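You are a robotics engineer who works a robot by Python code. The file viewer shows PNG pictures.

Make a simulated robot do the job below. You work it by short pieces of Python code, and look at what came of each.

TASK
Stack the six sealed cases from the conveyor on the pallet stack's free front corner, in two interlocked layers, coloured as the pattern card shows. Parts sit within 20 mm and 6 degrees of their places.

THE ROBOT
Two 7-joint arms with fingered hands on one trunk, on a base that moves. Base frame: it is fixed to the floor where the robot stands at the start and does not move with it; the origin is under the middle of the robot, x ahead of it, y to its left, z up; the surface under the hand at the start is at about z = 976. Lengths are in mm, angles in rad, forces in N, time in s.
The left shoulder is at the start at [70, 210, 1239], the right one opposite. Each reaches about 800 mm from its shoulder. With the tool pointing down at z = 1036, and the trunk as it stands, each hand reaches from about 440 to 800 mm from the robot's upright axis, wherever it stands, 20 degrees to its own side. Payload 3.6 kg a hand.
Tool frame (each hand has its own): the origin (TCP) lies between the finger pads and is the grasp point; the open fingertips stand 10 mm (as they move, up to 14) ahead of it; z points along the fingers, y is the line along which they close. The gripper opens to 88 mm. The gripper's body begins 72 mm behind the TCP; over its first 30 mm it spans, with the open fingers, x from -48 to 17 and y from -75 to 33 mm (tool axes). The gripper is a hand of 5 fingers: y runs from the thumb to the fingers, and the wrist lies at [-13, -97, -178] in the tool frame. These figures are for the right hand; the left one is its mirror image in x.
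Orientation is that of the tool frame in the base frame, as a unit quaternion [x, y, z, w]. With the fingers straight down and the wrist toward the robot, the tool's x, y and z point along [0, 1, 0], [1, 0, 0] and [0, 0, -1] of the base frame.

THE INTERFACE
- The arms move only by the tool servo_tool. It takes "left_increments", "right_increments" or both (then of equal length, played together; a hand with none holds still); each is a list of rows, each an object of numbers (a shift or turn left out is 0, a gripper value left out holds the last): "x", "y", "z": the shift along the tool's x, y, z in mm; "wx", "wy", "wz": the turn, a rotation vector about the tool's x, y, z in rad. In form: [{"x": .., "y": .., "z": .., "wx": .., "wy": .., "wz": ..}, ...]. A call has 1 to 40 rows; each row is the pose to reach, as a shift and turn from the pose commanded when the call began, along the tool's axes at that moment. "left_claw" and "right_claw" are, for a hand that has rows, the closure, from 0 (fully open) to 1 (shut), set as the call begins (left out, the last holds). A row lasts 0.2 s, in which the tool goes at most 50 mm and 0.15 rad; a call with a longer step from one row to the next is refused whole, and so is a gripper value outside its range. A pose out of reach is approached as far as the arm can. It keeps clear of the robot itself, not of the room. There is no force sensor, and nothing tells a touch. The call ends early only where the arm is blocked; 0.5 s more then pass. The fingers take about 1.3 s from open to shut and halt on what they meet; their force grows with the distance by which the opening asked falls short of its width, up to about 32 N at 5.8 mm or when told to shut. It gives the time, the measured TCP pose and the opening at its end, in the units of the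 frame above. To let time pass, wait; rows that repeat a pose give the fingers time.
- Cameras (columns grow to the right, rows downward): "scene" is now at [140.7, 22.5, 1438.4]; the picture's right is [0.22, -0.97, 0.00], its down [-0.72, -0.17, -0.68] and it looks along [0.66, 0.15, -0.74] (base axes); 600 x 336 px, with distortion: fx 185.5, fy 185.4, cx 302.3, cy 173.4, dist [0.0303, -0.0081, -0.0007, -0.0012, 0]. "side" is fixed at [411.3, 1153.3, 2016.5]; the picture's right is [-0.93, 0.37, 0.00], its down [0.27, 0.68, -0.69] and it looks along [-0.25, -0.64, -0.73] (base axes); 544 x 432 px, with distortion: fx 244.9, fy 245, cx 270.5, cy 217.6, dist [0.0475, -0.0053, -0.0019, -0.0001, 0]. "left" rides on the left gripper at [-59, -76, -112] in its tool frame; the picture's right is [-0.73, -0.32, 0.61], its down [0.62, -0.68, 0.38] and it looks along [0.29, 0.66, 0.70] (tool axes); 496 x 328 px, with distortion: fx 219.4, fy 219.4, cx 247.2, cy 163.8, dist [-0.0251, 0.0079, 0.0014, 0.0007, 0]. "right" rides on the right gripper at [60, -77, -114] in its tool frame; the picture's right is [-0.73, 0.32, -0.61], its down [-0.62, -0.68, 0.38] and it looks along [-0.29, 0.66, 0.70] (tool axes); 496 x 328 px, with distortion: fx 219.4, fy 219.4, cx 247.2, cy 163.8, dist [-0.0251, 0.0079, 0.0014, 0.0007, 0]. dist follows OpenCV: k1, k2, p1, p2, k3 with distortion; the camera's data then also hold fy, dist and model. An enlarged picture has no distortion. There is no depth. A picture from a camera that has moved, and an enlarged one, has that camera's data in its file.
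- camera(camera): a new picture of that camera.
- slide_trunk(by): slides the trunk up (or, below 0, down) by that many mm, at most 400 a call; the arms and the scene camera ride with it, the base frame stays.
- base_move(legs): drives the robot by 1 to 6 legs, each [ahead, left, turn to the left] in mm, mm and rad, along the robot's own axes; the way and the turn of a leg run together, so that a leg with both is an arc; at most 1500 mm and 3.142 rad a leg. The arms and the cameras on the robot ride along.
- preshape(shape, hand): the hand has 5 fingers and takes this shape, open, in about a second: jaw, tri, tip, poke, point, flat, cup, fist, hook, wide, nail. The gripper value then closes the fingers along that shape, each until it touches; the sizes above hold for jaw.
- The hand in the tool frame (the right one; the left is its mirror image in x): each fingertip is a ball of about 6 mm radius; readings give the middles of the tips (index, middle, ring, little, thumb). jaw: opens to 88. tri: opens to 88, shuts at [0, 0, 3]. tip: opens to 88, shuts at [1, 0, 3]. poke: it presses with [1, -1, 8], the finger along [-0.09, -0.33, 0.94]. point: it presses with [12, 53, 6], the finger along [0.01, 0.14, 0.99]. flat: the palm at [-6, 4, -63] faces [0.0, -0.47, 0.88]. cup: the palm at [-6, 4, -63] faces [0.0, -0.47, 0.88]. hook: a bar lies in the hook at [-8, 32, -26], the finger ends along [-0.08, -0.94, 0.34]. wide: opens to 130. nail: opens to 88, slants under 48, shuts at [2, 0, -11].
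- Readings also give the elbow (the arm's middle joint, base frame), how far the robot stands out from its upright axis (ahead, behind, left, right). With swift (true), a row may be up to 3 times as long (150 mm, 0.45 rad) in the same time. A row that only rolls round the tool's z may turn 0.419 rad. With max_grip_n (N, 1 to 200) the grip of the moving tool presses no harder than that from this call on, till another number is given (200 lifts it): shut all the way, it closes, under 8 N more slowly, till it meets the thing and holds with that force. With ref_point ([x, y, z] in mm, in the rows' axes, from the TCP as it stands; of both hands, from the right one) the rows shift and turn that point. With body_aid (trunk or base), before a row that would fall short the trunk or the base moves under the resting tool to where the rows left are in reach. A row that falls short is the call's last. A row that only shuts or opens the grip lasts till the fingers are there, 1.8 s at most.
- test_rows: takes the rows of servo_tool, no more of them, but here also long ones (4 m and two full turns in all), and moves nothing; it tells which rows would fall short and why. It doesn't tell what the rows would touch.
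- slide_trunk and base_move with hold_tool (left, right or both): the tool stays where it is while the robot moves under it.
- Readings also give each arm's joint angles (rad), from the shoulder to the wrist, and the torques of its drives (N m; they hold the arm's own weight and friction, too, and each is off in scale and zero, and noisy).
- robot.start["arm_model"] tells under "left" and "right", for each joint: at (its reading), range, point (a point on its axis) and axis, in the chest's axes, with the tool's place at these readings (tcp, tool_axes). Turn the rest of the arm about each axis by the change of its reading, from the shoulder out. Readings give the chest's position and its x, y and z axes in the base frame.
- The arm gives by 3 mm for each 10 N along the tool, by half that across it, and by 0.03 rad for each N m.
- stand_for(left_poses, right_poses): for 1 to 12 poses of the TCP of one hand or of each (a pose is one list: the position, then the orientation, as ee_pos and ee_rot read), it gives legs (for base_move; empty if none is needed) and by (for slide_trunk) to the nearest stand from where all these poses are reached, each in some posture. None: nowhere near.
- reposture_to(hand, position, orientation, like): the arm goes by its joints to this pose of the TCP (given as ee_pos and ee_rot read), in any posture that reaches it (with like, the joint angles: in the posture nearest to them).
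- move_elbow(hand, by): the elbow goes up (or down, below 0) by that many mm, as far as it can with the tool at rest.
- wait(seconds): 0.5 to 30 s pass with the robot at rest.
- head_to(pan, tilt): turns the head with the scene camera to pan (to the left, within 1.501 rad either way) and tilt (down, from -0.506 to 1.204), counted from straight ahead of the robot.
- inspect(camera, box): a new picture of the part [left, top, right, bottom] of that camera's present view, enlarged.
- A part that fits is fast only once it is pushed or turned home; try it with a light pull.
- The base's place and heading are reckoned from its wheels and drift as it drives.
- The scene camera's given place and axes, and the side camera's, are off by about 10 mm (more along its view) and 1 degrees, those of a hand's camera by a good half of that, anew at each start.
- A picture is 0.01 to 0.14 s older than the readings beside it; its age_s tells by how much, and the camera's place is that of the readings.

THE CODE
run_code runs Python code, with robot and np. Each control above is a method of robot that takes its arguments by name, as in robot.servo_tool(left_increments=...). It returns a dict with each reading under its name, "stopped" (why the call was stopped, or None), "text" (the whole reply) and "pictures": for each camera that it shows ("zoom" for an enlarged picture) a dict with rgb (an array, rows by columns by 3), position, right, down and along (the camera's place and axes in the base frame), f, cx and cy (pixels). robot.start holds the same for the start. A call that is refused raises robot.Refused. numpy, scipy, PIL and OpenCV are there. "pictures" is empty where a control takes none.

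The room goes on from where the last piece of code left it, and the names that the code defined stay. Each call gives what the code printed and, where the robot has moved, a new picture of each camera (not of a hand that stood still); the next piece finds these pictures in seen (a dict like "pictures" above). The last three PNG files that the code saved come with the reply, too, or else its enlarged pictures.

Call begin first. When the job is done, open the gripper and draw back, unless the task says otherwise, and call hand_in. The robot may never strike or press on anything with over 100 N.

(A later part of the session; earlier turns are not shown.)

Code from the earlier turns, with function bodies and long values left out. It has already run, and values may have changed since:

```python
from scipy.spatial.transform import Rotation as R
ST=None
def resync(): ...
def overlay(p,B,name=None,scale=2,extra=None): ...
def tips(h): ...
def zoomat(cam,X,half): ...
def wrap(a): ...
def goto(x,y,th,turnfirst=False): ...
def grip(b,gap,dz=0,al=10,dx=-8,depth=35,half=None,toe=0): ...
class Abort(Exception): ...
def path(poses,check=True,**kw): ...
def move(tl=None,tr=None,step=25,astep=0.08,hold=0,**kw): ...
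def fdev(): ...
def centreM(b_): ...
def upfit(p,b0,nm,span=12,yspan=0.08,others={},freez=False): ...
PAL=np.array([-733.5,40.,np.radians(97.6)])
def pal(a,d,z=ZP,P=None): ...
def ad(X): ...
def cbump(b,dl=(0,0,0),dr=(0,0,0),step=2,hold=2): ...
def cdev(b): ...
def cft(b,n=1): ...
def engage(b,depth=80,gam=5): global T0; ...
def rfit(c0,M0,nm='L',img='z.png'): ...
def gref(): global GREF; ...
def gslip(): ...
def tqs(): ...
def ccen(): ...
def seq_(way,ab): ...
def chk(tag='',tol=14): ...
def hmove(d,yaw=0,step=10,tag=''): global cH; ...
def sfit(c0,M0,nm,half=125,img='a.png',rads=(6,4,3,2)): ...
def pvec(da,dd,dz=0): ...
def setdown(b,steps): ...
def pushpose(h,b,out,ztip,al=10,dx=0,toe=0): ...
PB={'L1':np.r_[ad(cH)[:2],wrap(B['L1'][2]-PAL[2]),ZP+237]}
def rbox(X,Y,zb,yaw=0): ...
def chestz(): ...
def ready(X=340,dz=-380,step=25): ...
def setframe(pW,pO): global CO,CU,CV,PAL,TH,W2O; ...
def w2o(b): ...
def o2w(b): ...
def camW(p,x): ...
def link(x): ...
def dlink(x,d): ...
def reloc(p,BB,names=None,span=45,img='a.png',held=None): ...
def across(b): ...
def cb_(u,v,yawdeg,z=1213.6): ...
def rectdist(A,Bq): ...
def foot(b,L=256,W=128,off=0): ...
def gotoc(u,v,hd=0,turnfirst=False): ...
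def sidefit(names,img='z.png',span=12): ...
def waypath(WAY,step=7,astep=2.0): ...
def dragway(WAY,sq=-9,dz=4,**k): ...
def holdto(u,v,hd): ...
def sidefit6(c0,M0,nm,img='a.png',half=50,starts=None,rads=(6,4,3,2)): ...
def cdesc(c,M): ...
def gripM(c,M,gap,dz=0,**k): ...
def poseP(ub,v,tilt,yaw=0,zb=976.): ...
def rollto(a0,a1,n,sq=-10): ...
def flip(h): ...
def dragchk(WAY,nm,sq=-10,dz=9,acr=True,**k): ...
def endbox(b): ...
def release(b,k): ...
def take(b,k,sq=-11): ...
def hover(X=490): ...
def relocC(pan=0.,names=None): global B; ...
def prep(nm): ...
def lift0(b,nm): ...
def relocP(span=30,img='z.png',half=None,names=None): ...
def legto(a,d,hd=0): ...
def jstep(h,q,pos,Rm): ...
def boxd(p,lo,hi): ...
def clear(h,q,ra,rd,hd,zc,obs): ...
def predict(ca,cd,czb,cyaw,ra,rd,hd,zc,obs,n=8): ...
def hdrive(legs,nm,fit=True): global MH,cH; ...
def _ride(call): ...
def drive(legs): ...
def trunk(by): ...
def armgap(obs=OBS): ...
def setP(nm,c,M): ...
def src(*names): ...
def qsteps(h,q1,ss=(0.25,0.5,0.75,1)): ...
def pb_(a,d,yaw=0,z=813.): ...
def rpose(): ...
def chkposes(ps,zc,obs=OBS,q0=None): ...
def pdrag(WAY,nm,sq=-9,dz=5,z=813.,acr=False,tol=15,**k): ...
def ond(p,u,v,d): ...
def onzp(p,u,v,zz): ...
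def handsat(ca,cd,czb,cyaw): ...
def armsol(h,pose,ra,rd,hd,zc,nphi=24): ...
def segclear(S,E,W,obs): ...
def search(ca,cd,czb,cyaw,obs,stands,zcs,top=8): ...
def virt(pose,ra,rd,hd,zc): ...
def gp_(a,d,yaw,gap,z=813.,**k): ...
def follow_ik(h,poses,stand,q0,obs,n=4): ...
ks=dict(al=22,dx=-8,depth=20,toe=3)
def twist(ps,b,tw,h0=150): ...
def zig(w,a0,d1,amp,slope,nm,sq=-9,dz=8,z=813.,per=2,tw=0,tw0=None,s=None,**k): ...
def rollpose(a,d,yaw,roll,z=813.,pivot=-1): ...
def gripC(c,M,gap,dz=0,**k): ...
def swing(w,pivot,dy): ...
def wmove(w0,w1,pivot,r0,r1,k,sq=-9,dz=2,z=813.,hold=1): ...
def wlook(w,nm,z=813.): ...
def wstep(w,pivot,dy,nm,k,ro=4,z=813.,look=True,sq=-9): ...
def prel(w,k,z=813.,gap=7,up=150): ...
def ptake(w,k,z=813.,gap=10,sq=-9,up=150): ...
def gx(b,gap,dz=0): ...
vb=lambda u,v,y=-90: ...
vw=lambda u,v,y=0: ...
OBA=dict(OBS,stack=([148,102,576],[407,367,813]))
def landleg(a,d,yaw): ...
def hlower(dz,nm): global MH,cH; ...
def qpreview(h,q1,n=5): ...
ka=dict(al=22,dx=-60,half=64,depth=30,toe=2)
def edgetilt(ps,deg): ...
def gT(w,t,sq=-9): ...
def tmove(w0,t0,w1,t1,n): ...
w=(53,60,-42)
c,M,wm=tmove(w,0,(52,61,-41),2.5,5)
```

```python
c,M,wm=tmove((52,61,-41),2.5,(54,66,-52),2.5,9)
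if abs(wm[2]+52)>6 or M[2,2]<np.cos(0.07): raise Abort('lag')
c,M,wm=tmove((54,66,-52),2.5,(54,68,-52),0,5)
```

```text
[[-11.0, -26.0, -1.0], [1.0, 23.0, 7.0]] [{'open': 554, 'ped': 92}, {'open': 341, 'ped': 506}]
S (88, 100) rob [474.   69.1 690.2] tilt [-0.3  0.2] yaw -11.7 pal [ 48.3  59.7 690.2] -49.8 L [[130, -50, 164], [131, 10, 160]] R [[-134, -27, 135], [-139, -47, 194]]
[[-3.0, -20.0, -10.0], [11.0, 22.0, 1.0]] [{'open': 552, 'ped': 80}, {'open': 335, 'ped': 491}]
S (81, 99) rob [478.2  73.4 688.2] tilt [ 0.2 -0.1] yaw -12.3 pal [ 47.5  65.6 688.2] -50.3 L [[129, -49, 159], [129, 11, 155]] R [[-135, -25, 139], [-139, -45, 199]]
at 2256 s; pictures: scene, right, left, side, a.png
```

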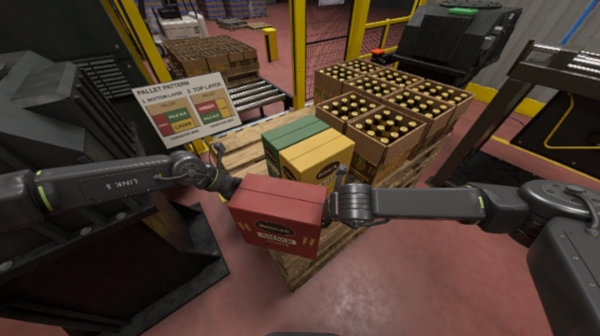

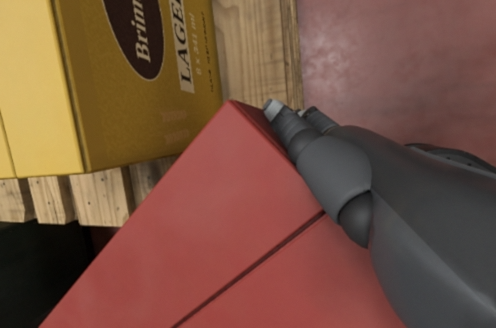

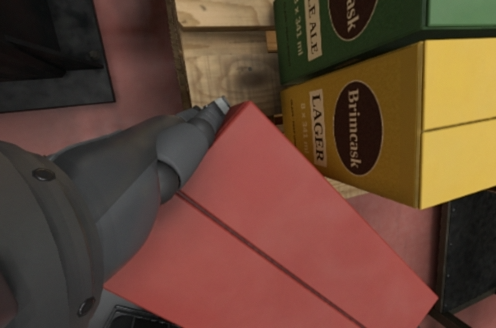

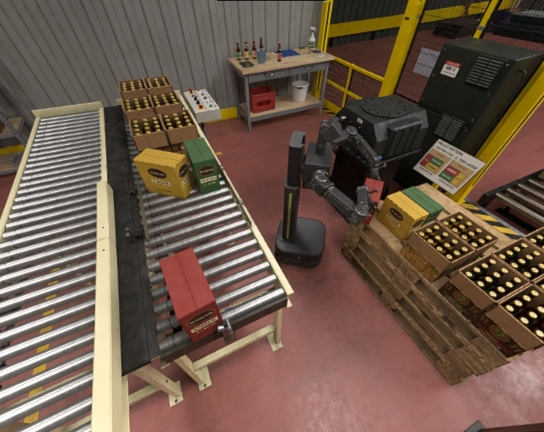

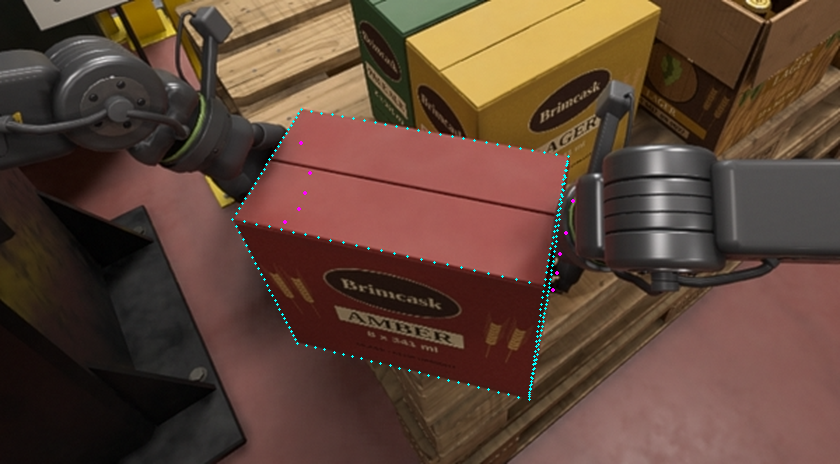

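```python
c,M=pdrag([(54,68,-52),(52,75,-60),(50,82,-68)],'A1',sq=-9,dz=5,**ks)
wm=(*ad(c)[:2],np.degrees(wrap(np.arctan2(M[1,0],M[0,0])-PAL[2]-np.pi)))
b=pb_(48,81,-67);move(*grip(b,-3,dz=1,**ks),step=3,astep=0.03);move(*grip(b,12,**ks),step=4,hold=1);resync();print(fdev());trunk(200);resync()
c,M=sfit(c,M,'A');setP('A1',c,M);print(armgap())
```

```text
[ 52  75 -60] [[-9.0, -19.0, -4.0], [9.0, 27.0, 5.0]] [{'open': 538, 'ped': 62}, {'open': 341, 'ped': 474}]
S (71, 81) rob [478.9  80.2 689.3] tilt [0.3 0.2] yaw -17.6 pal [ 42.6  70.4 689.3] -55.6 L [[129, -58, 154], [131, 2, 153]] R [[-136, -26, 136], [-140, -49, 197]]
[ 50  82 -68] [[-6.0, -21.0, -3.0], [12.0, 23.0, 3.0]] [{'open': 520, 'ped': 51}, {'open': 340, 'ped': 452}]
S (61, 72) rob [482.8  89.  688.5] tilt [0.5 0.5] yaw -25.1 pal [ 38.1  78.9 688.5] -63.2 L [[126, -59, 157], [130, 0, 156]] R [[-137, -26, 136], [-141, -49, 198]]
[[-0.0, -0.0, -0.0], [-0.0, -0.0, -0.0]]
S (88, 94) rob [482.1  88.5 688.7] tilt [0.2 0.2] yaw -25.2 pal [ 38.1  78.  688.7] -63.2 L [[138, -58, 351], [144, 0, 348]] R [[-141, -24, 332], [-150, -47, 393]]
[{'open': 597, 'ped': 72}, {'open': 457, 'ped': 473}]
at 2267 s; pictures: scene, right, left, side, a.png
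```

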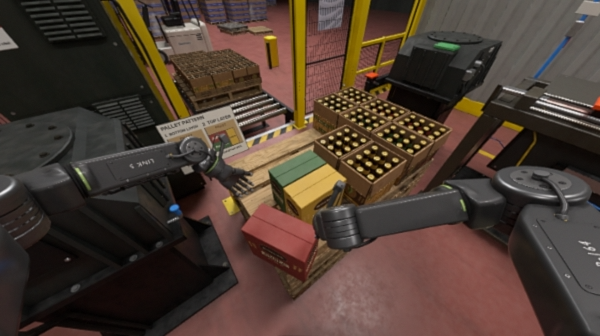

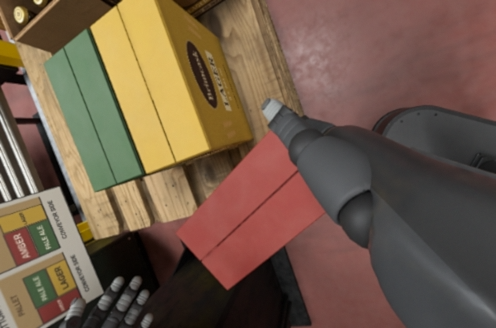

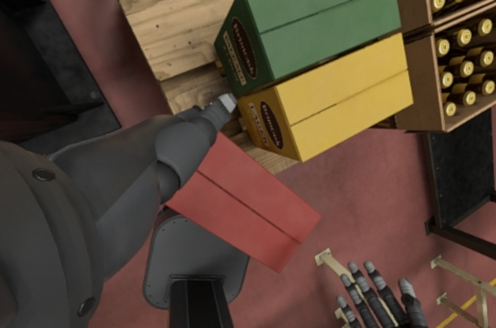

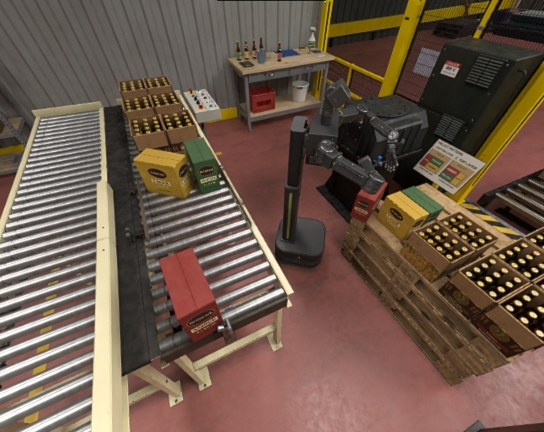

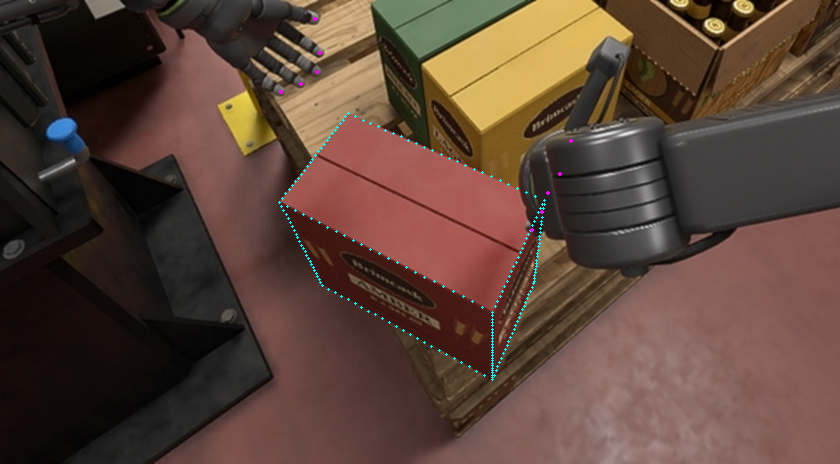

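```python
def hov(X=470,Y=0,dzc=-190,gap=20,yaw=0,half=None): move(*grip(rbox(X,Y,chestz()+dzc-237,yaw),gap,dz=150,al=22,half=half),step=22,astep=0.07,hold=1);resync()
hov(470,0,-230);print(tips('left')[:,2].min(),tips('right')[:,2].min(),armgap())
drive([legto(-150,-440,-38)]);drive([legto(110,-430,10)]);relocP(span=30,half=100);print(rpose())
c,M,wm=wlook((38,78,-63.2),'A')
```

```text
1033.069587683054 1030.8212166984347 [{'open': 677, 'ped': 219}, {'open': 487, 'ped': 622}]
base [-303.5  -53.8] 149.31
base [-445.2  153.7] -163.29
reloc (116, 156) [ 1.1  0.4 -0.2]
(np.float64(75.84832335220561), np.float64(-329.0560935269611), np.float64(9.942183399498328))
S (88, 99) rob [415.9 -38.6 680.8] tilt [-2.8  2.6] yaw -73.2 pal [ 42.1  87.2 680.8] -63.2 L [[157, 132, 489], [101, 150, 490]] R [[56, -156, 459], [79, -170, 518]]
at 2275 s; pictures: scene, right, left, side, z.png, a.png
```

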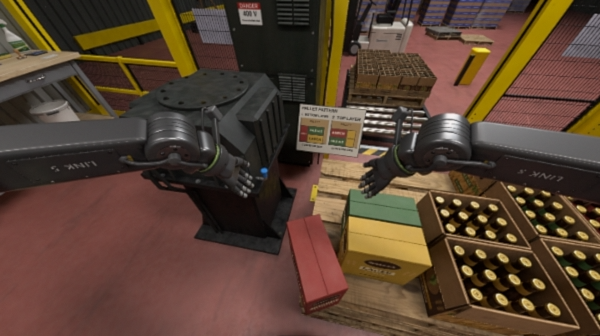

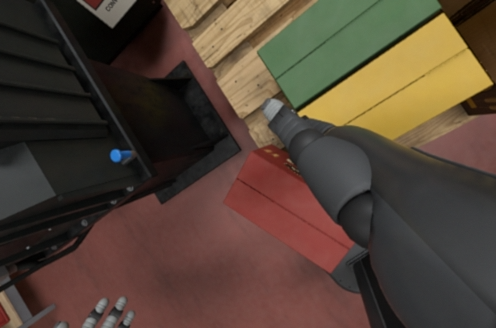

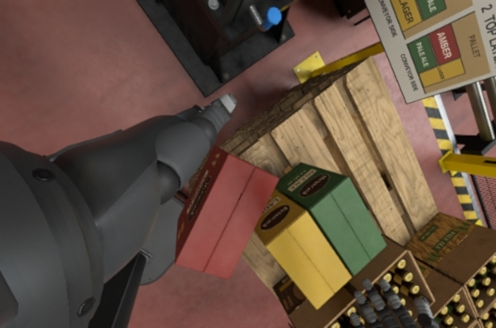

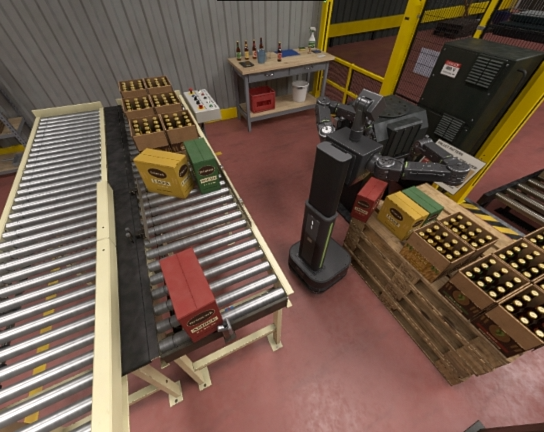

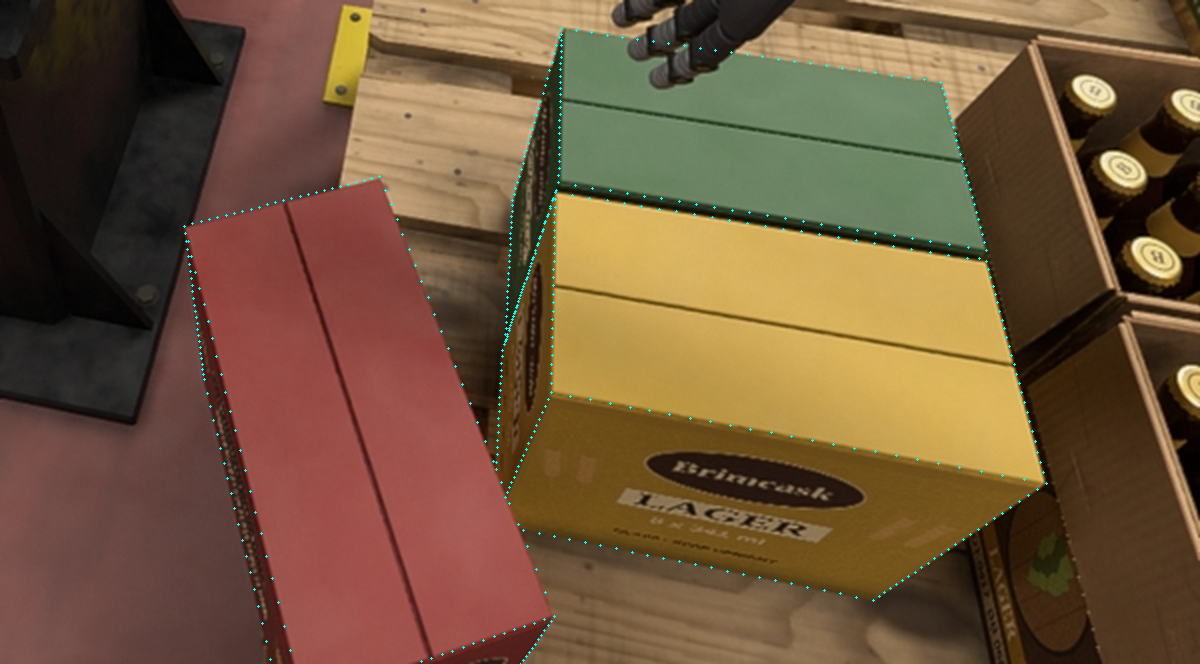

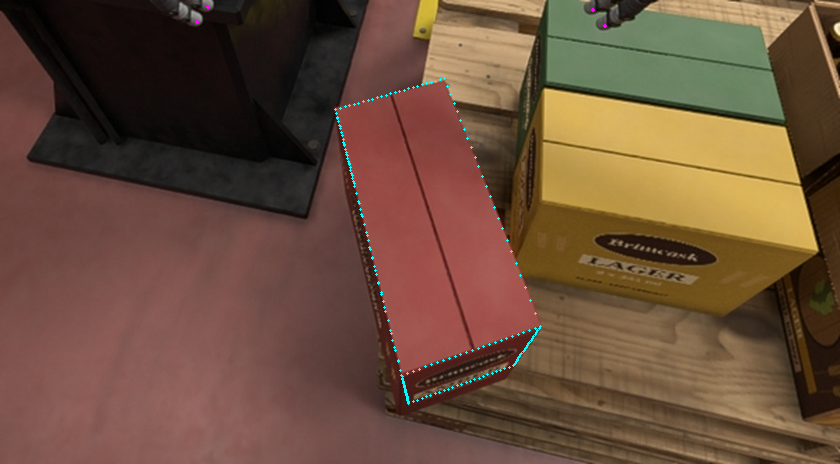

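```python
def gop(a,d,hd,turnfirst=False): p=pal(a,d);goto(p[0],p[1],PAL[2]+np.pi/2+np.radians(hd),turnfirst)
def pboxes(): return {k_:np.r_[pal(v[0],v[1])[:2],v[2]+PAL[2],v[3]-4] for k_,v in PB.items()}
def pfit(nm,w=None,half=110,span=8,img='a.png',store=True):
    Bo=pboxes();zt=PB[nm][3]
    if w is not None: Bo[nm]=pb_(*w,zt-4)
    z=zoomat('scene',np.r_[Bo[nm][:2],zt-70],half);z['rs']=2
    b,sc=upfit(z,Bo[nm],nm,span=span,yspan=0.05,others={k_:v for k_,v in Bo.items() if k_!=nm});Bo[nm]=b
    overlay(z,Bo,img,1.5,np.r_[tips('left'),tips('right')]);c,M=centreM(b);wm=(*ad(c)[:2],np.degrees(wrap(b[2]-PAL[2]-np.pi)));print('U',nm,sc,np.round(wm,1))
    if store: setP(nm,c,M)
    return wm
gop(110,-425,10);relocP(span=20,half=100);print(rpose());wm=pfit('A1')
```

```text
base [-355.6  200.7] -163.24
reloc (119, 154) [-0.3  1.3 -0.1]
(np.float64(113.24838920202264), np.float64(-423.067580602636), np.float64(10.031908558504842))
U A1 (84, 98) [ 38.   77.5 -63.5]
at 2277 s; pictures: scene, right, left, side, z.png, a.png
```

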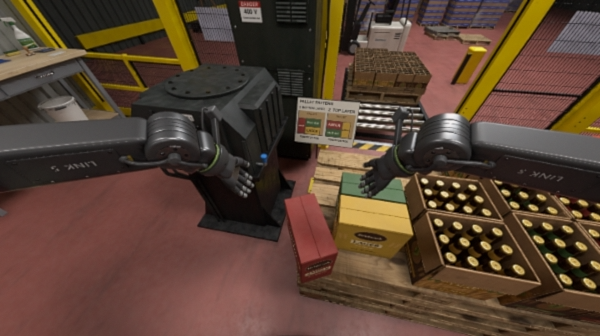

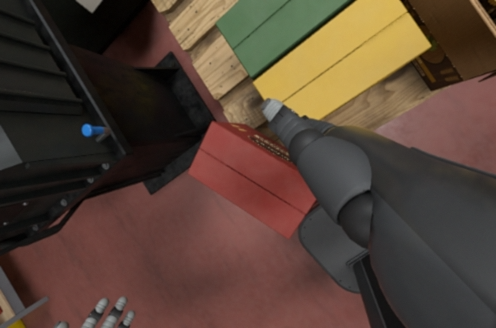

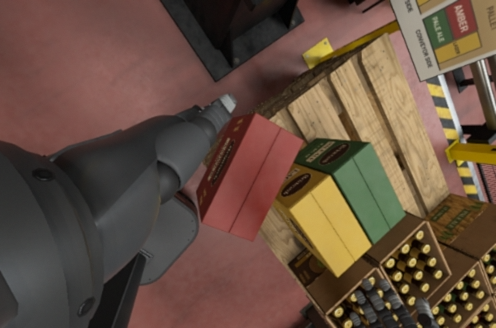

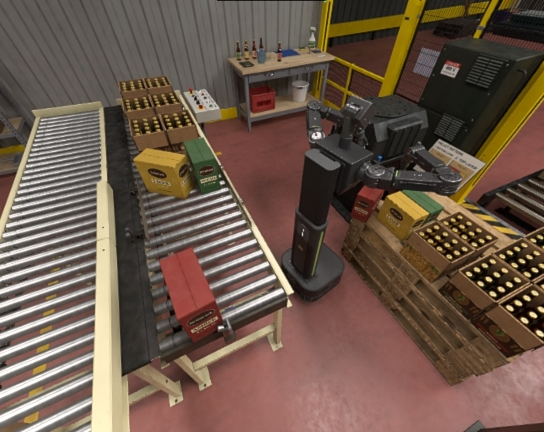

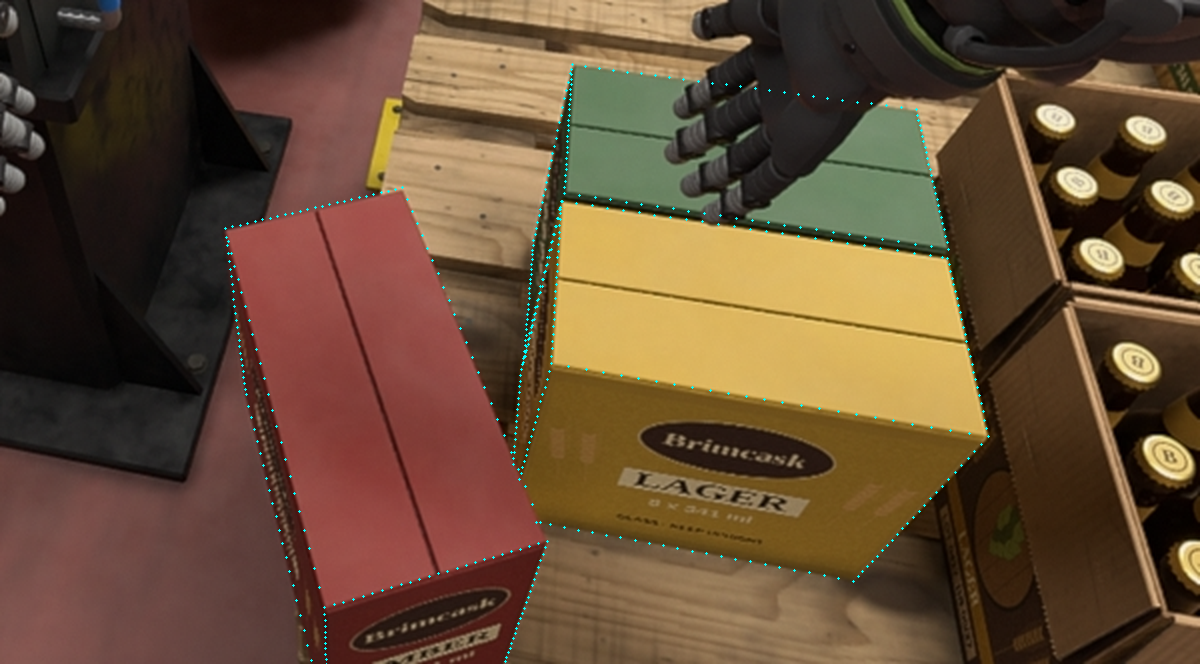

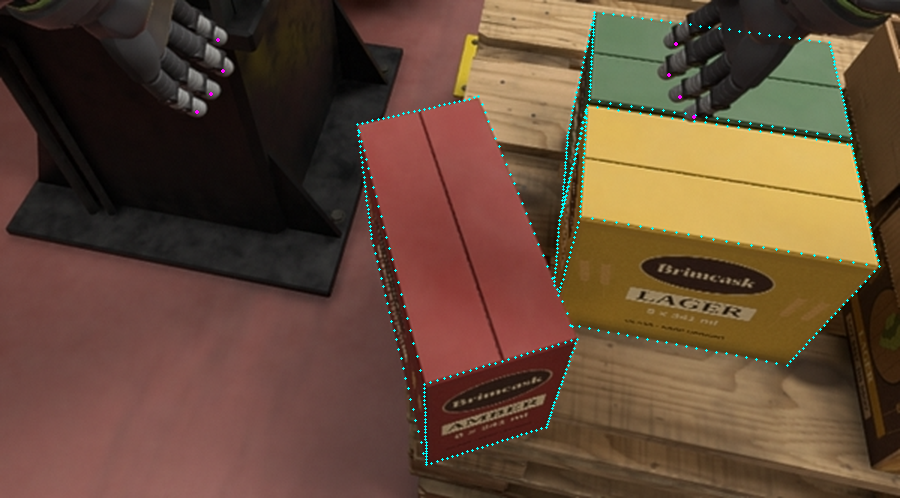

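```python
def gs(w,gap,dz=0):
    b=pb_(w[0],w[1],w[2]+90);return [grip(b,gap,dz=dz,al=22,dx=15,half=64,depth=30,toe=3)[0],grip(b,gap,dz=dz,al=22,dx=-80,half=64,depth=30,toe=3)[1]]
w=wm
move(*gs(w,10,150+chestz()-1030),step=22,astep=0.07,hold=1);trunk(1030-chestz());resync()
move(*gs(w,10,150),step=20,hold=1);resync();move(*gs(w,10,60),step=14,hold=1);move(*gs(w,9),step=8,hold=2);print(fdev(),armgap());resync()
wm=pfit('A1')
```

```text
[[-5.0, 0.0, 5.0], [8.0, -2.0, 1.0]] [{'open': 499, 'ped': 303}, {'open': 130, 'ped': 485}]
U A1 (78, 86) [ 37.9  78.1 -63.4]
at 2288 s; pictures: scene, right, left, side, a.png
```

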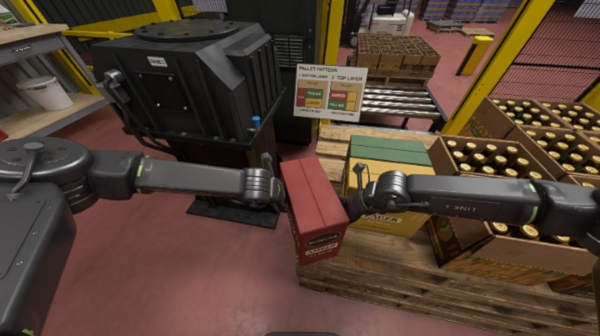

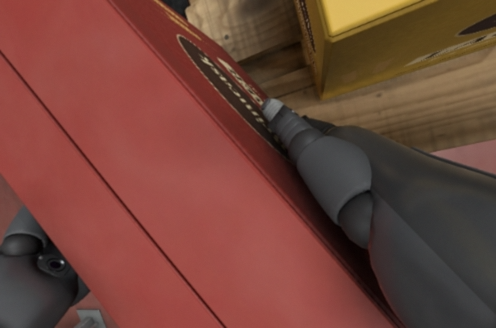

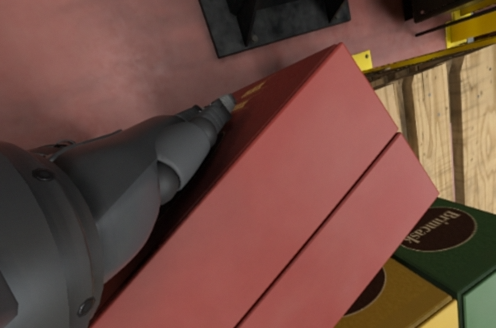

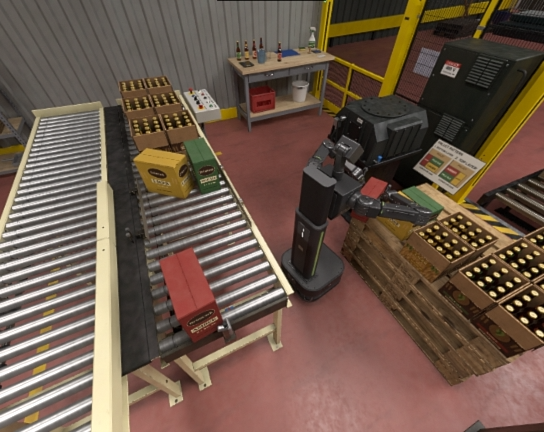

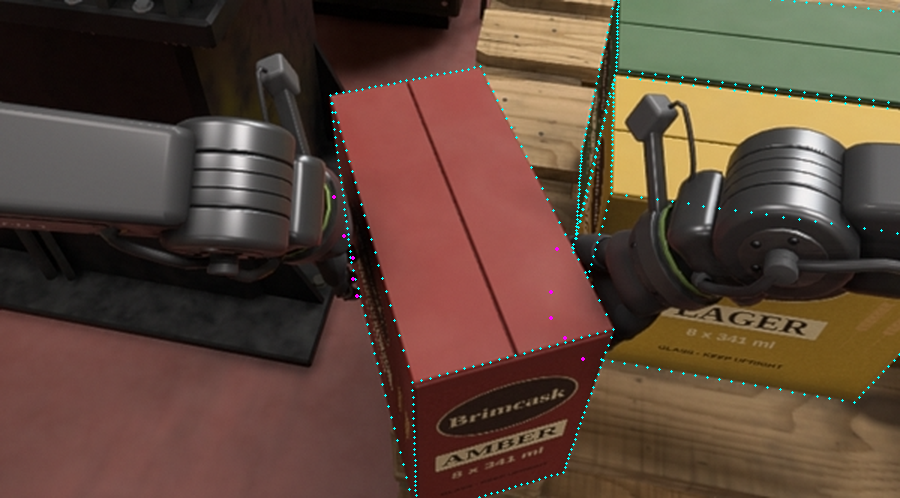

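```python
move(*gs(w,-6),step=3,hold=2);print(fdev())
def sturn(w0,w1,sq=-6,dz=2):
    ps=[gs(x,sq,dz) for x in waypath([w0,w1],4,1.2)];path(ps+ps[-1:]*2);print(fdev());return pfit('A1',w1)
wm=sturn(w,(39,78,-70));wm=sturn((39,78,-70),(39,78,-78))
```

```text
[[6.0, -18.0, 0.0], [-6.0, 11.0, 2.0]]
[[2.0, -18.0, 0.0], [-10.0, 17.0, 2.0]]
U A1 (69, 88) [ 38.4  78.8 -69.6]
[[5.0, -21.0, 3.0], [-8.0, 21.0, 8.0]]
U A1 (64, 70) [ 38.3  78.7 -77.5]
at 2294 s; pictures: scene, right, left, side, a.png
```

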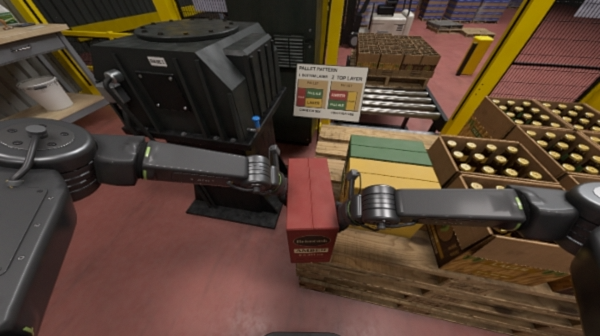

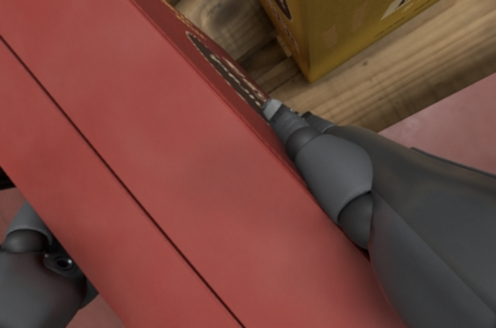

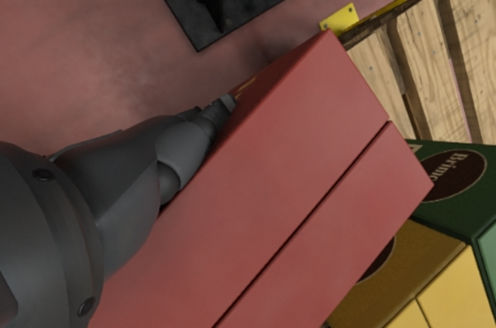

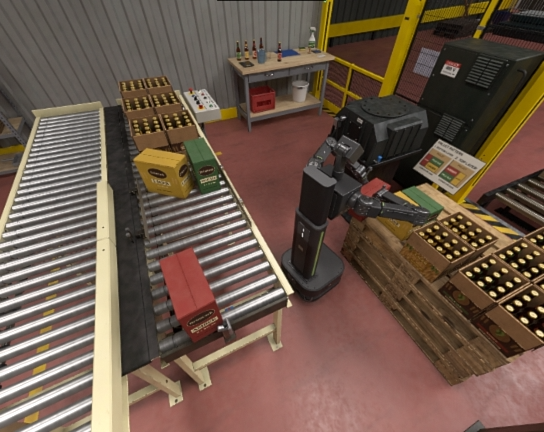

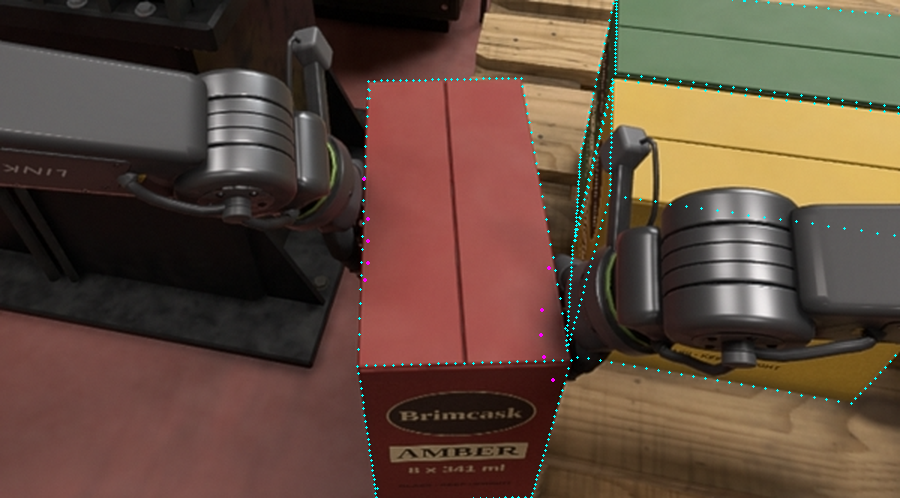

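```python
w=(38,78,-82.5);wm=sturn((39,78,-78),w)
move(*gs(w,0,1),step=3);move(*gs(w,8),step=4,hold=1);resync();move(*gs(w,8,160),step=18,hold=1);resync();wm=pfit('A1')
hov(500,0,-205,10);print(tips('left')[:,2].min(),tips('right')[:,2].min())
gop(275,-380,0,turnfirst=True);relocP(span=20,half=110);print(rpose(),chestz());wm=pfit('L1')
```

```text
[[-1.0, -18.0, 2.0], [-7.0, 15.0, 0.0]]
U A1 (64, 68) [ 36.7  78.9 -82.4]
U A1 (61, 69) [ 36.6  78.9 -82.4]
851.354010340037 848.6250842137881
base [-418.5  356.4] -173.21
reloc (113, 133) [ 1.2 -0.3  0.6]
(np.float64(274.9363215057231), np.float64(-380.02701040604205), np.float64(-0.2797397561151411)) 1030.2
U L1 (77, 82) [276.9 167.3  -0. ]
at 2306 s; pictures: scene, right, left, side, z.png, a.png
```

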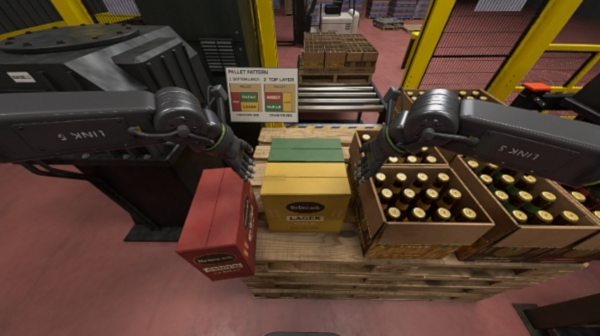

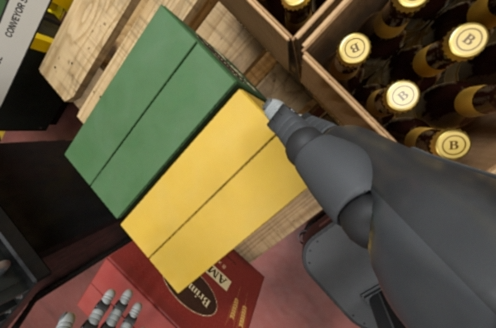

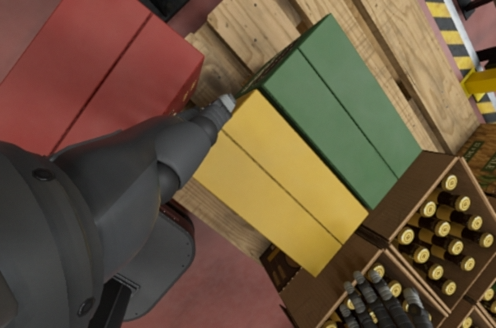

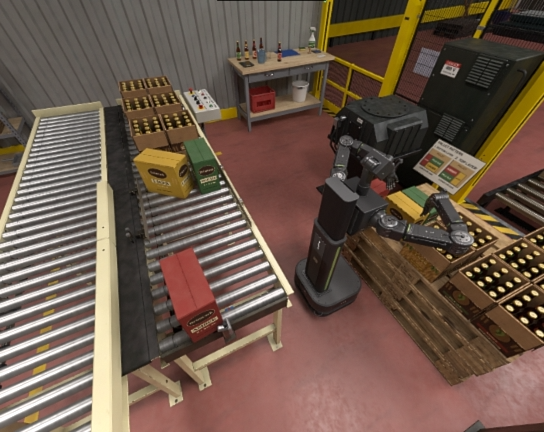

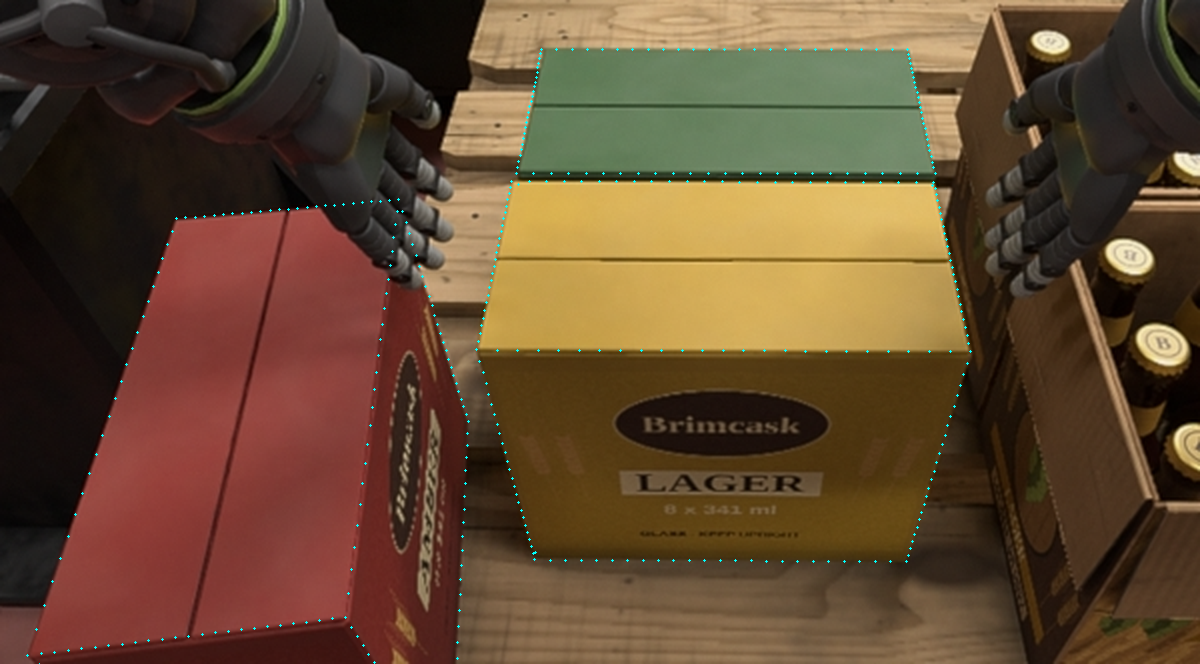

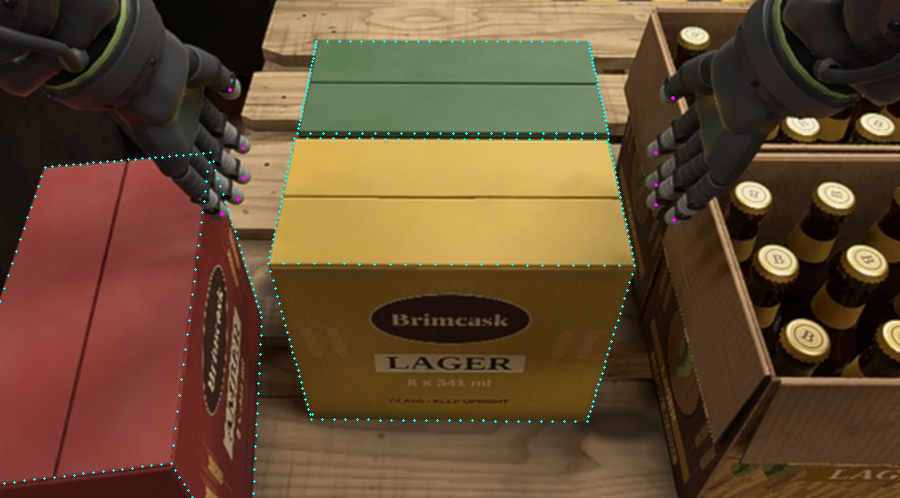

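```python
k4=dict(al=22,dx=-4,depth=15,toe=3)
def ywalk(w,pivot,dy,nm,k,ro=1.5,z=813.,sq=-9,tol=8):
    w1=swing(w,pivot,dy);n=int(abs(dy)/0.8)+2;ps=[]
    for s in np.arange(1,n+1)/n:
        ps.append(gripC(*rollpose(*(np.array(w)+(np.array(w1)-w)*s),ro*min(1,4*s,4*(1-s)),z,pivot),sq,dz=4,**k))
    path(ps+ps[-1:]*2);print('cmd',np.round(w1,1),fdev());wm=pfit(nm,w1)
    if np.linalg.norm(np.subtract(wm,w1)[:2])>tol: raise Abort('case not following')
    return w1
w=(277,167.3,0);ptake(w,k4,gap=5)
c,M=pdrag([w,(287,167,0)],'L1',sq=-9,dz=4,**k4);w=(285,167,0)
w=ywalk(w,-1,4.6,'L1',k4)
w=ywalk(w,1,-9.2,'L1',k4)
```

```text
down [[-4.0, 3.0, -1.0], [4.0, 3.0, -1.0]] [{'open': 358, 'ped': 290}, {'open': 61, 'ped': 688}]
squeeze [[5.0, -20.0, 2.0], [-1.0, 32.0, 3.0]]
[287 167   0] [[-2.0, -37.0, 8.0], [-2.0, 11.0, 7.0]] [{'open': 345, 'ped': 296}, {'open': 64, 'ped': 685}]
S (80, 84) rob [546.9  -2.8 690.1] tilt [0.  0.1] yaw 0.1 pal [280.3 167.  690.1] -0.1 L [[131, -42, 152], [132, 16, 150]] R [[-135, -30, 138], [-136, -51, 198]]
cmd [285.4 156.7   4.6] [[-5.0, -13.0, 5.0], [-8.0, 31.0, 8.0]]
U L1 (80, 84) [286.9 160.4   3.1]
cmd [285.4 136.2  -4.6] [[-2.0, -36.0, 4.0], [-4.0, 14.0, 4.0]]
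U L1 (76, 83) [280.4 144.   -2.5]
Traceback (most recent call last):
  File "code252", line 12, in <module>
    w=ywalk(w,1,-9.2,'L1',k4)
  File "code252", line 7, in ywalk
    if np.linalg.norm(np.subtract(wm,w1)[:2])>tol: raise Abort('case not following')
                                                   ^^^^^^^^^^^^^^^^^^^^^^^^^^^^^^^^^
Abort: case not following
at 2320 s; pictures: scene, right, left, side, a.png
```

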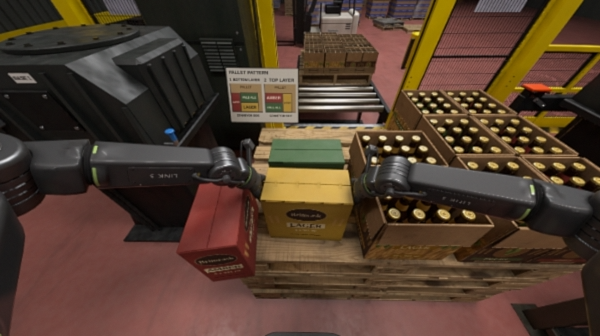

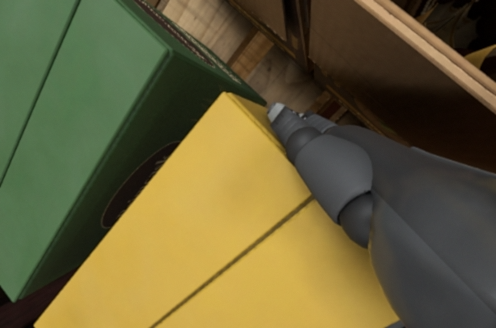

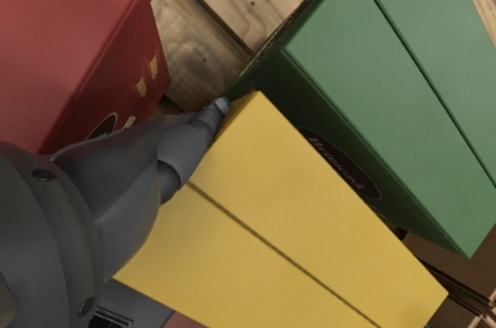

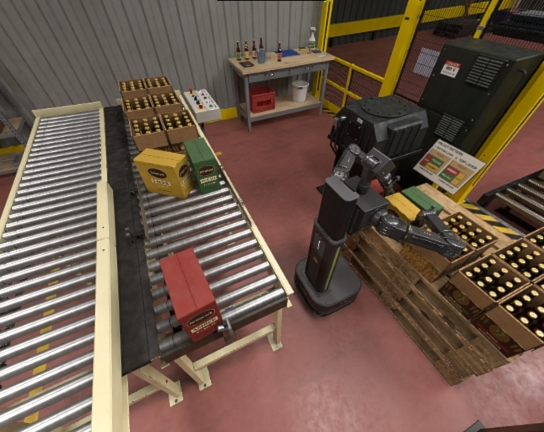

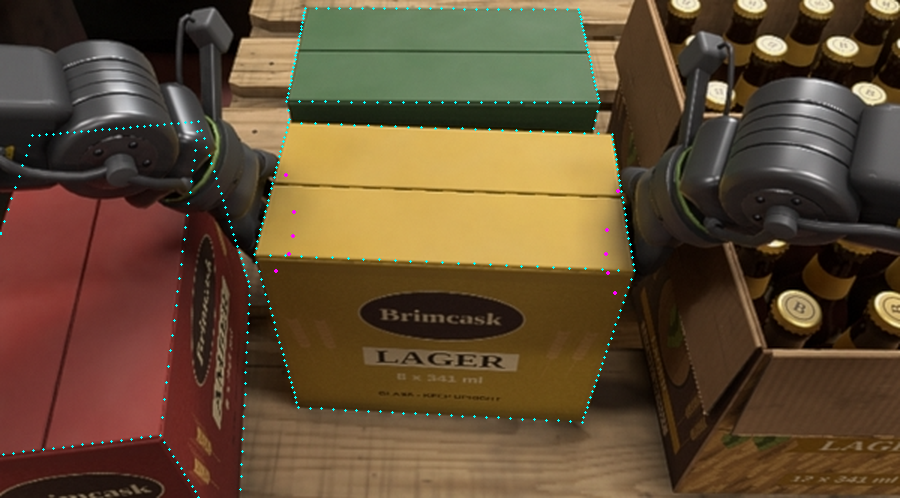

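```python
def regrip(wc,wm,k,z=813.,gap=3,sq=-9):
    move(*grip(pb_(*wc,z),gap,**k),step=3,astep=0.03,hold=1);resync();move(*grip(pb_(*wm,z),gap,**k),step=4,astep=0.03,hold=1);resync();move(*grip(pb_(*wm,z),sq,**k),step=3,hold=2);print('regrip',fdev())
def zig2(w,a0,d1,amp,per,nm,k,sq=-9,dz=6,z=813.,yaw1=0,s=1,every=2,tol=7):
    d0,y0=w[1],w[2];n=max(1,int(np.ceil(abs(d1-d0)/per)))
    for i in range(n):
        w1=(a0+s*amp,d0+(d1-d0)*(i+1)/n,y0+(yaw1-y0)*min(1,(i+1)/min(n,2)));ps=[grip(pb_(*x,z),sq,dz=dz,**k) for x in waypath([w,w1],5,1.0)];path(ps+ps[-1:]);w=w1;s=-s
        if i%every==every-1 or i==n-1:
            print(np.round(w,1),fdev());wm=pfit(nm,(w[0]+s*5,w[1],w[2]))
            if abs(wm[1]-w[1])>tol: raise Abort('case not following')
    return w,wm
w=(281,144,-2.5);regrip((282,138,-4),w,k4)
w,wm=zig2(w,288,104,13,7,'L1',k4)
```

```text
regrip [[-6.0, -19.0, 6.0], [-1.0, 25.0, -0.0]]
[275.  130.7   0. ] [[-9.0, -13.0, 8.0], [-3.0, 33.0, 8.0]]
U L1 (76, 84) [277.4 132.4  -0.1]
[275.  117.3   0. ] [[-10.0, -10.0, 4.0], [-5.0, 33.0, 6.0]]
U L1 (81, 84) [278.8 119.6   0.5]
[275. 104.   0.] [[-6.0, -13.0, 4.0], [-7.0, 31.0, 2.0]]
U L1 (75, 84) [279.1 106.8   0.4]
at 2336 s; pictures: scene, right, left, side, a.png
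```

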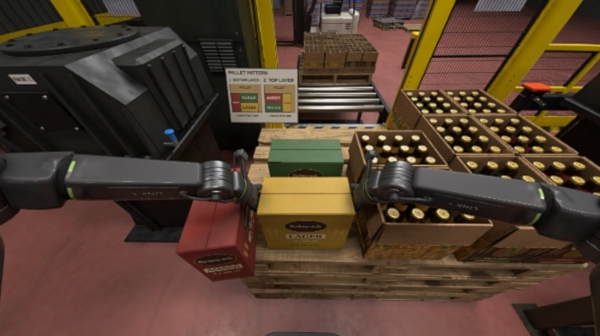

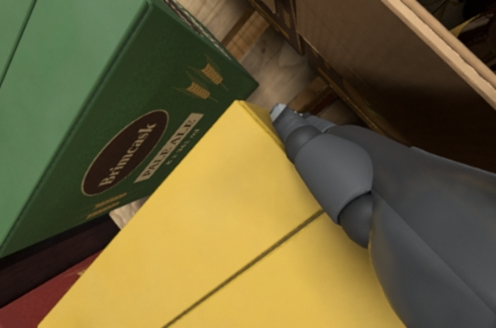

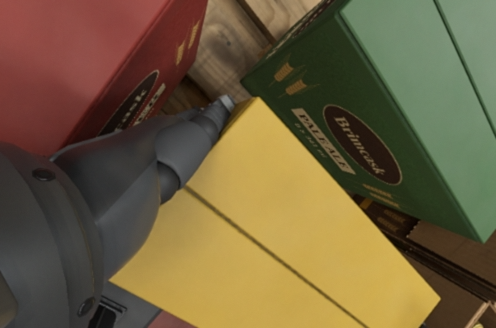

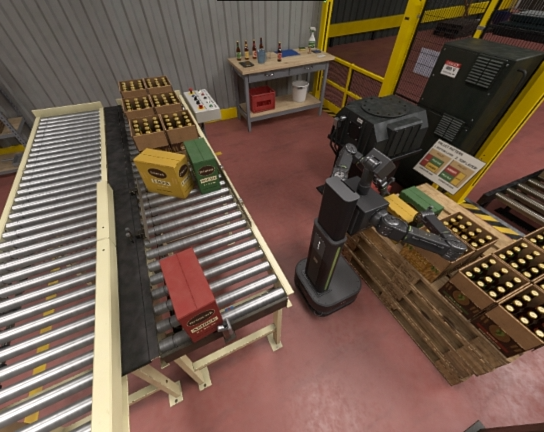

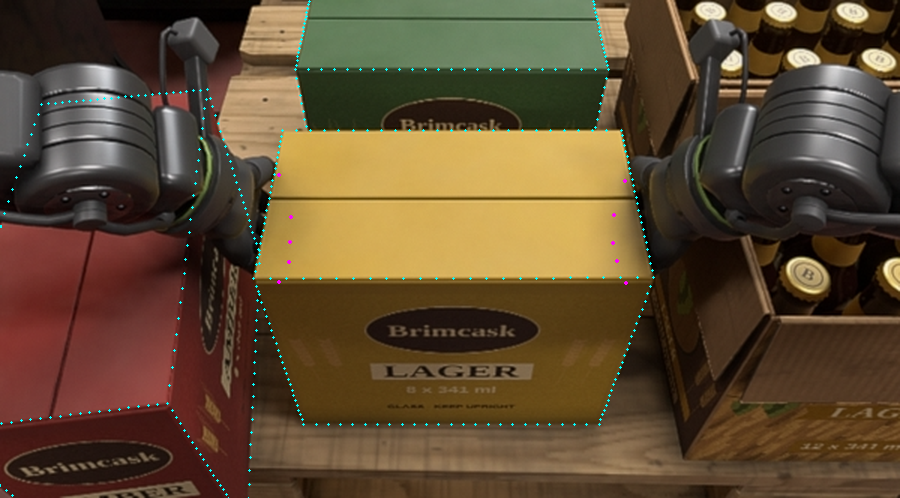

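```python
w,wm=zig2(w,288,62.5,13,7,'L1',k4)
prel((wm[0],63.5,0),k4,gap=5);wm=pfit('L1');wm=pfit('A1')
move(*grip(pb_(278,150,0),10,dz=150,**k4),step=22,hold=1);resync()
gop(278,-335,0);relocP(span=20,half=110);print(rpose());wm=pfit('P2')
```

```text
[275.   90.2   0. ] [[-5.0, -9.0, 7.0], [-7.0, 36.0, -0.0]]
U L1 (80, 83) [279.6  93.3   0.2]
[275.   76.3   0. ] [[-6.0, -10.0, 4.0], [-4.0, 38.0, 2.0]]
U L1 (78, 83) [279.5  79.7   0.1]
[275.   62.5   0. ] [[-5.0, -9.0, 3.0], [-4.0, 38.0, 2.0]]
U L1 (77, 79) [280.4  66.7   0.3]
U L1 (79, 79) [280.4  66.7   0.3]
U A1 (47, 51) [ 35.9  78.9 -82.4]
base [-464.   353.3] -173.03
reloc (97, 118) [-0.5 -0.3  0.1]
(np.float64(277.1661194096938), np.float64(-333.9975444161184), np.float64(-0.15680008159762238))
U P2 (61, 64) [278.7 304.6  -0.2]
at 2357 s; pictures: scene, right, left, side, z.png, a.png
```

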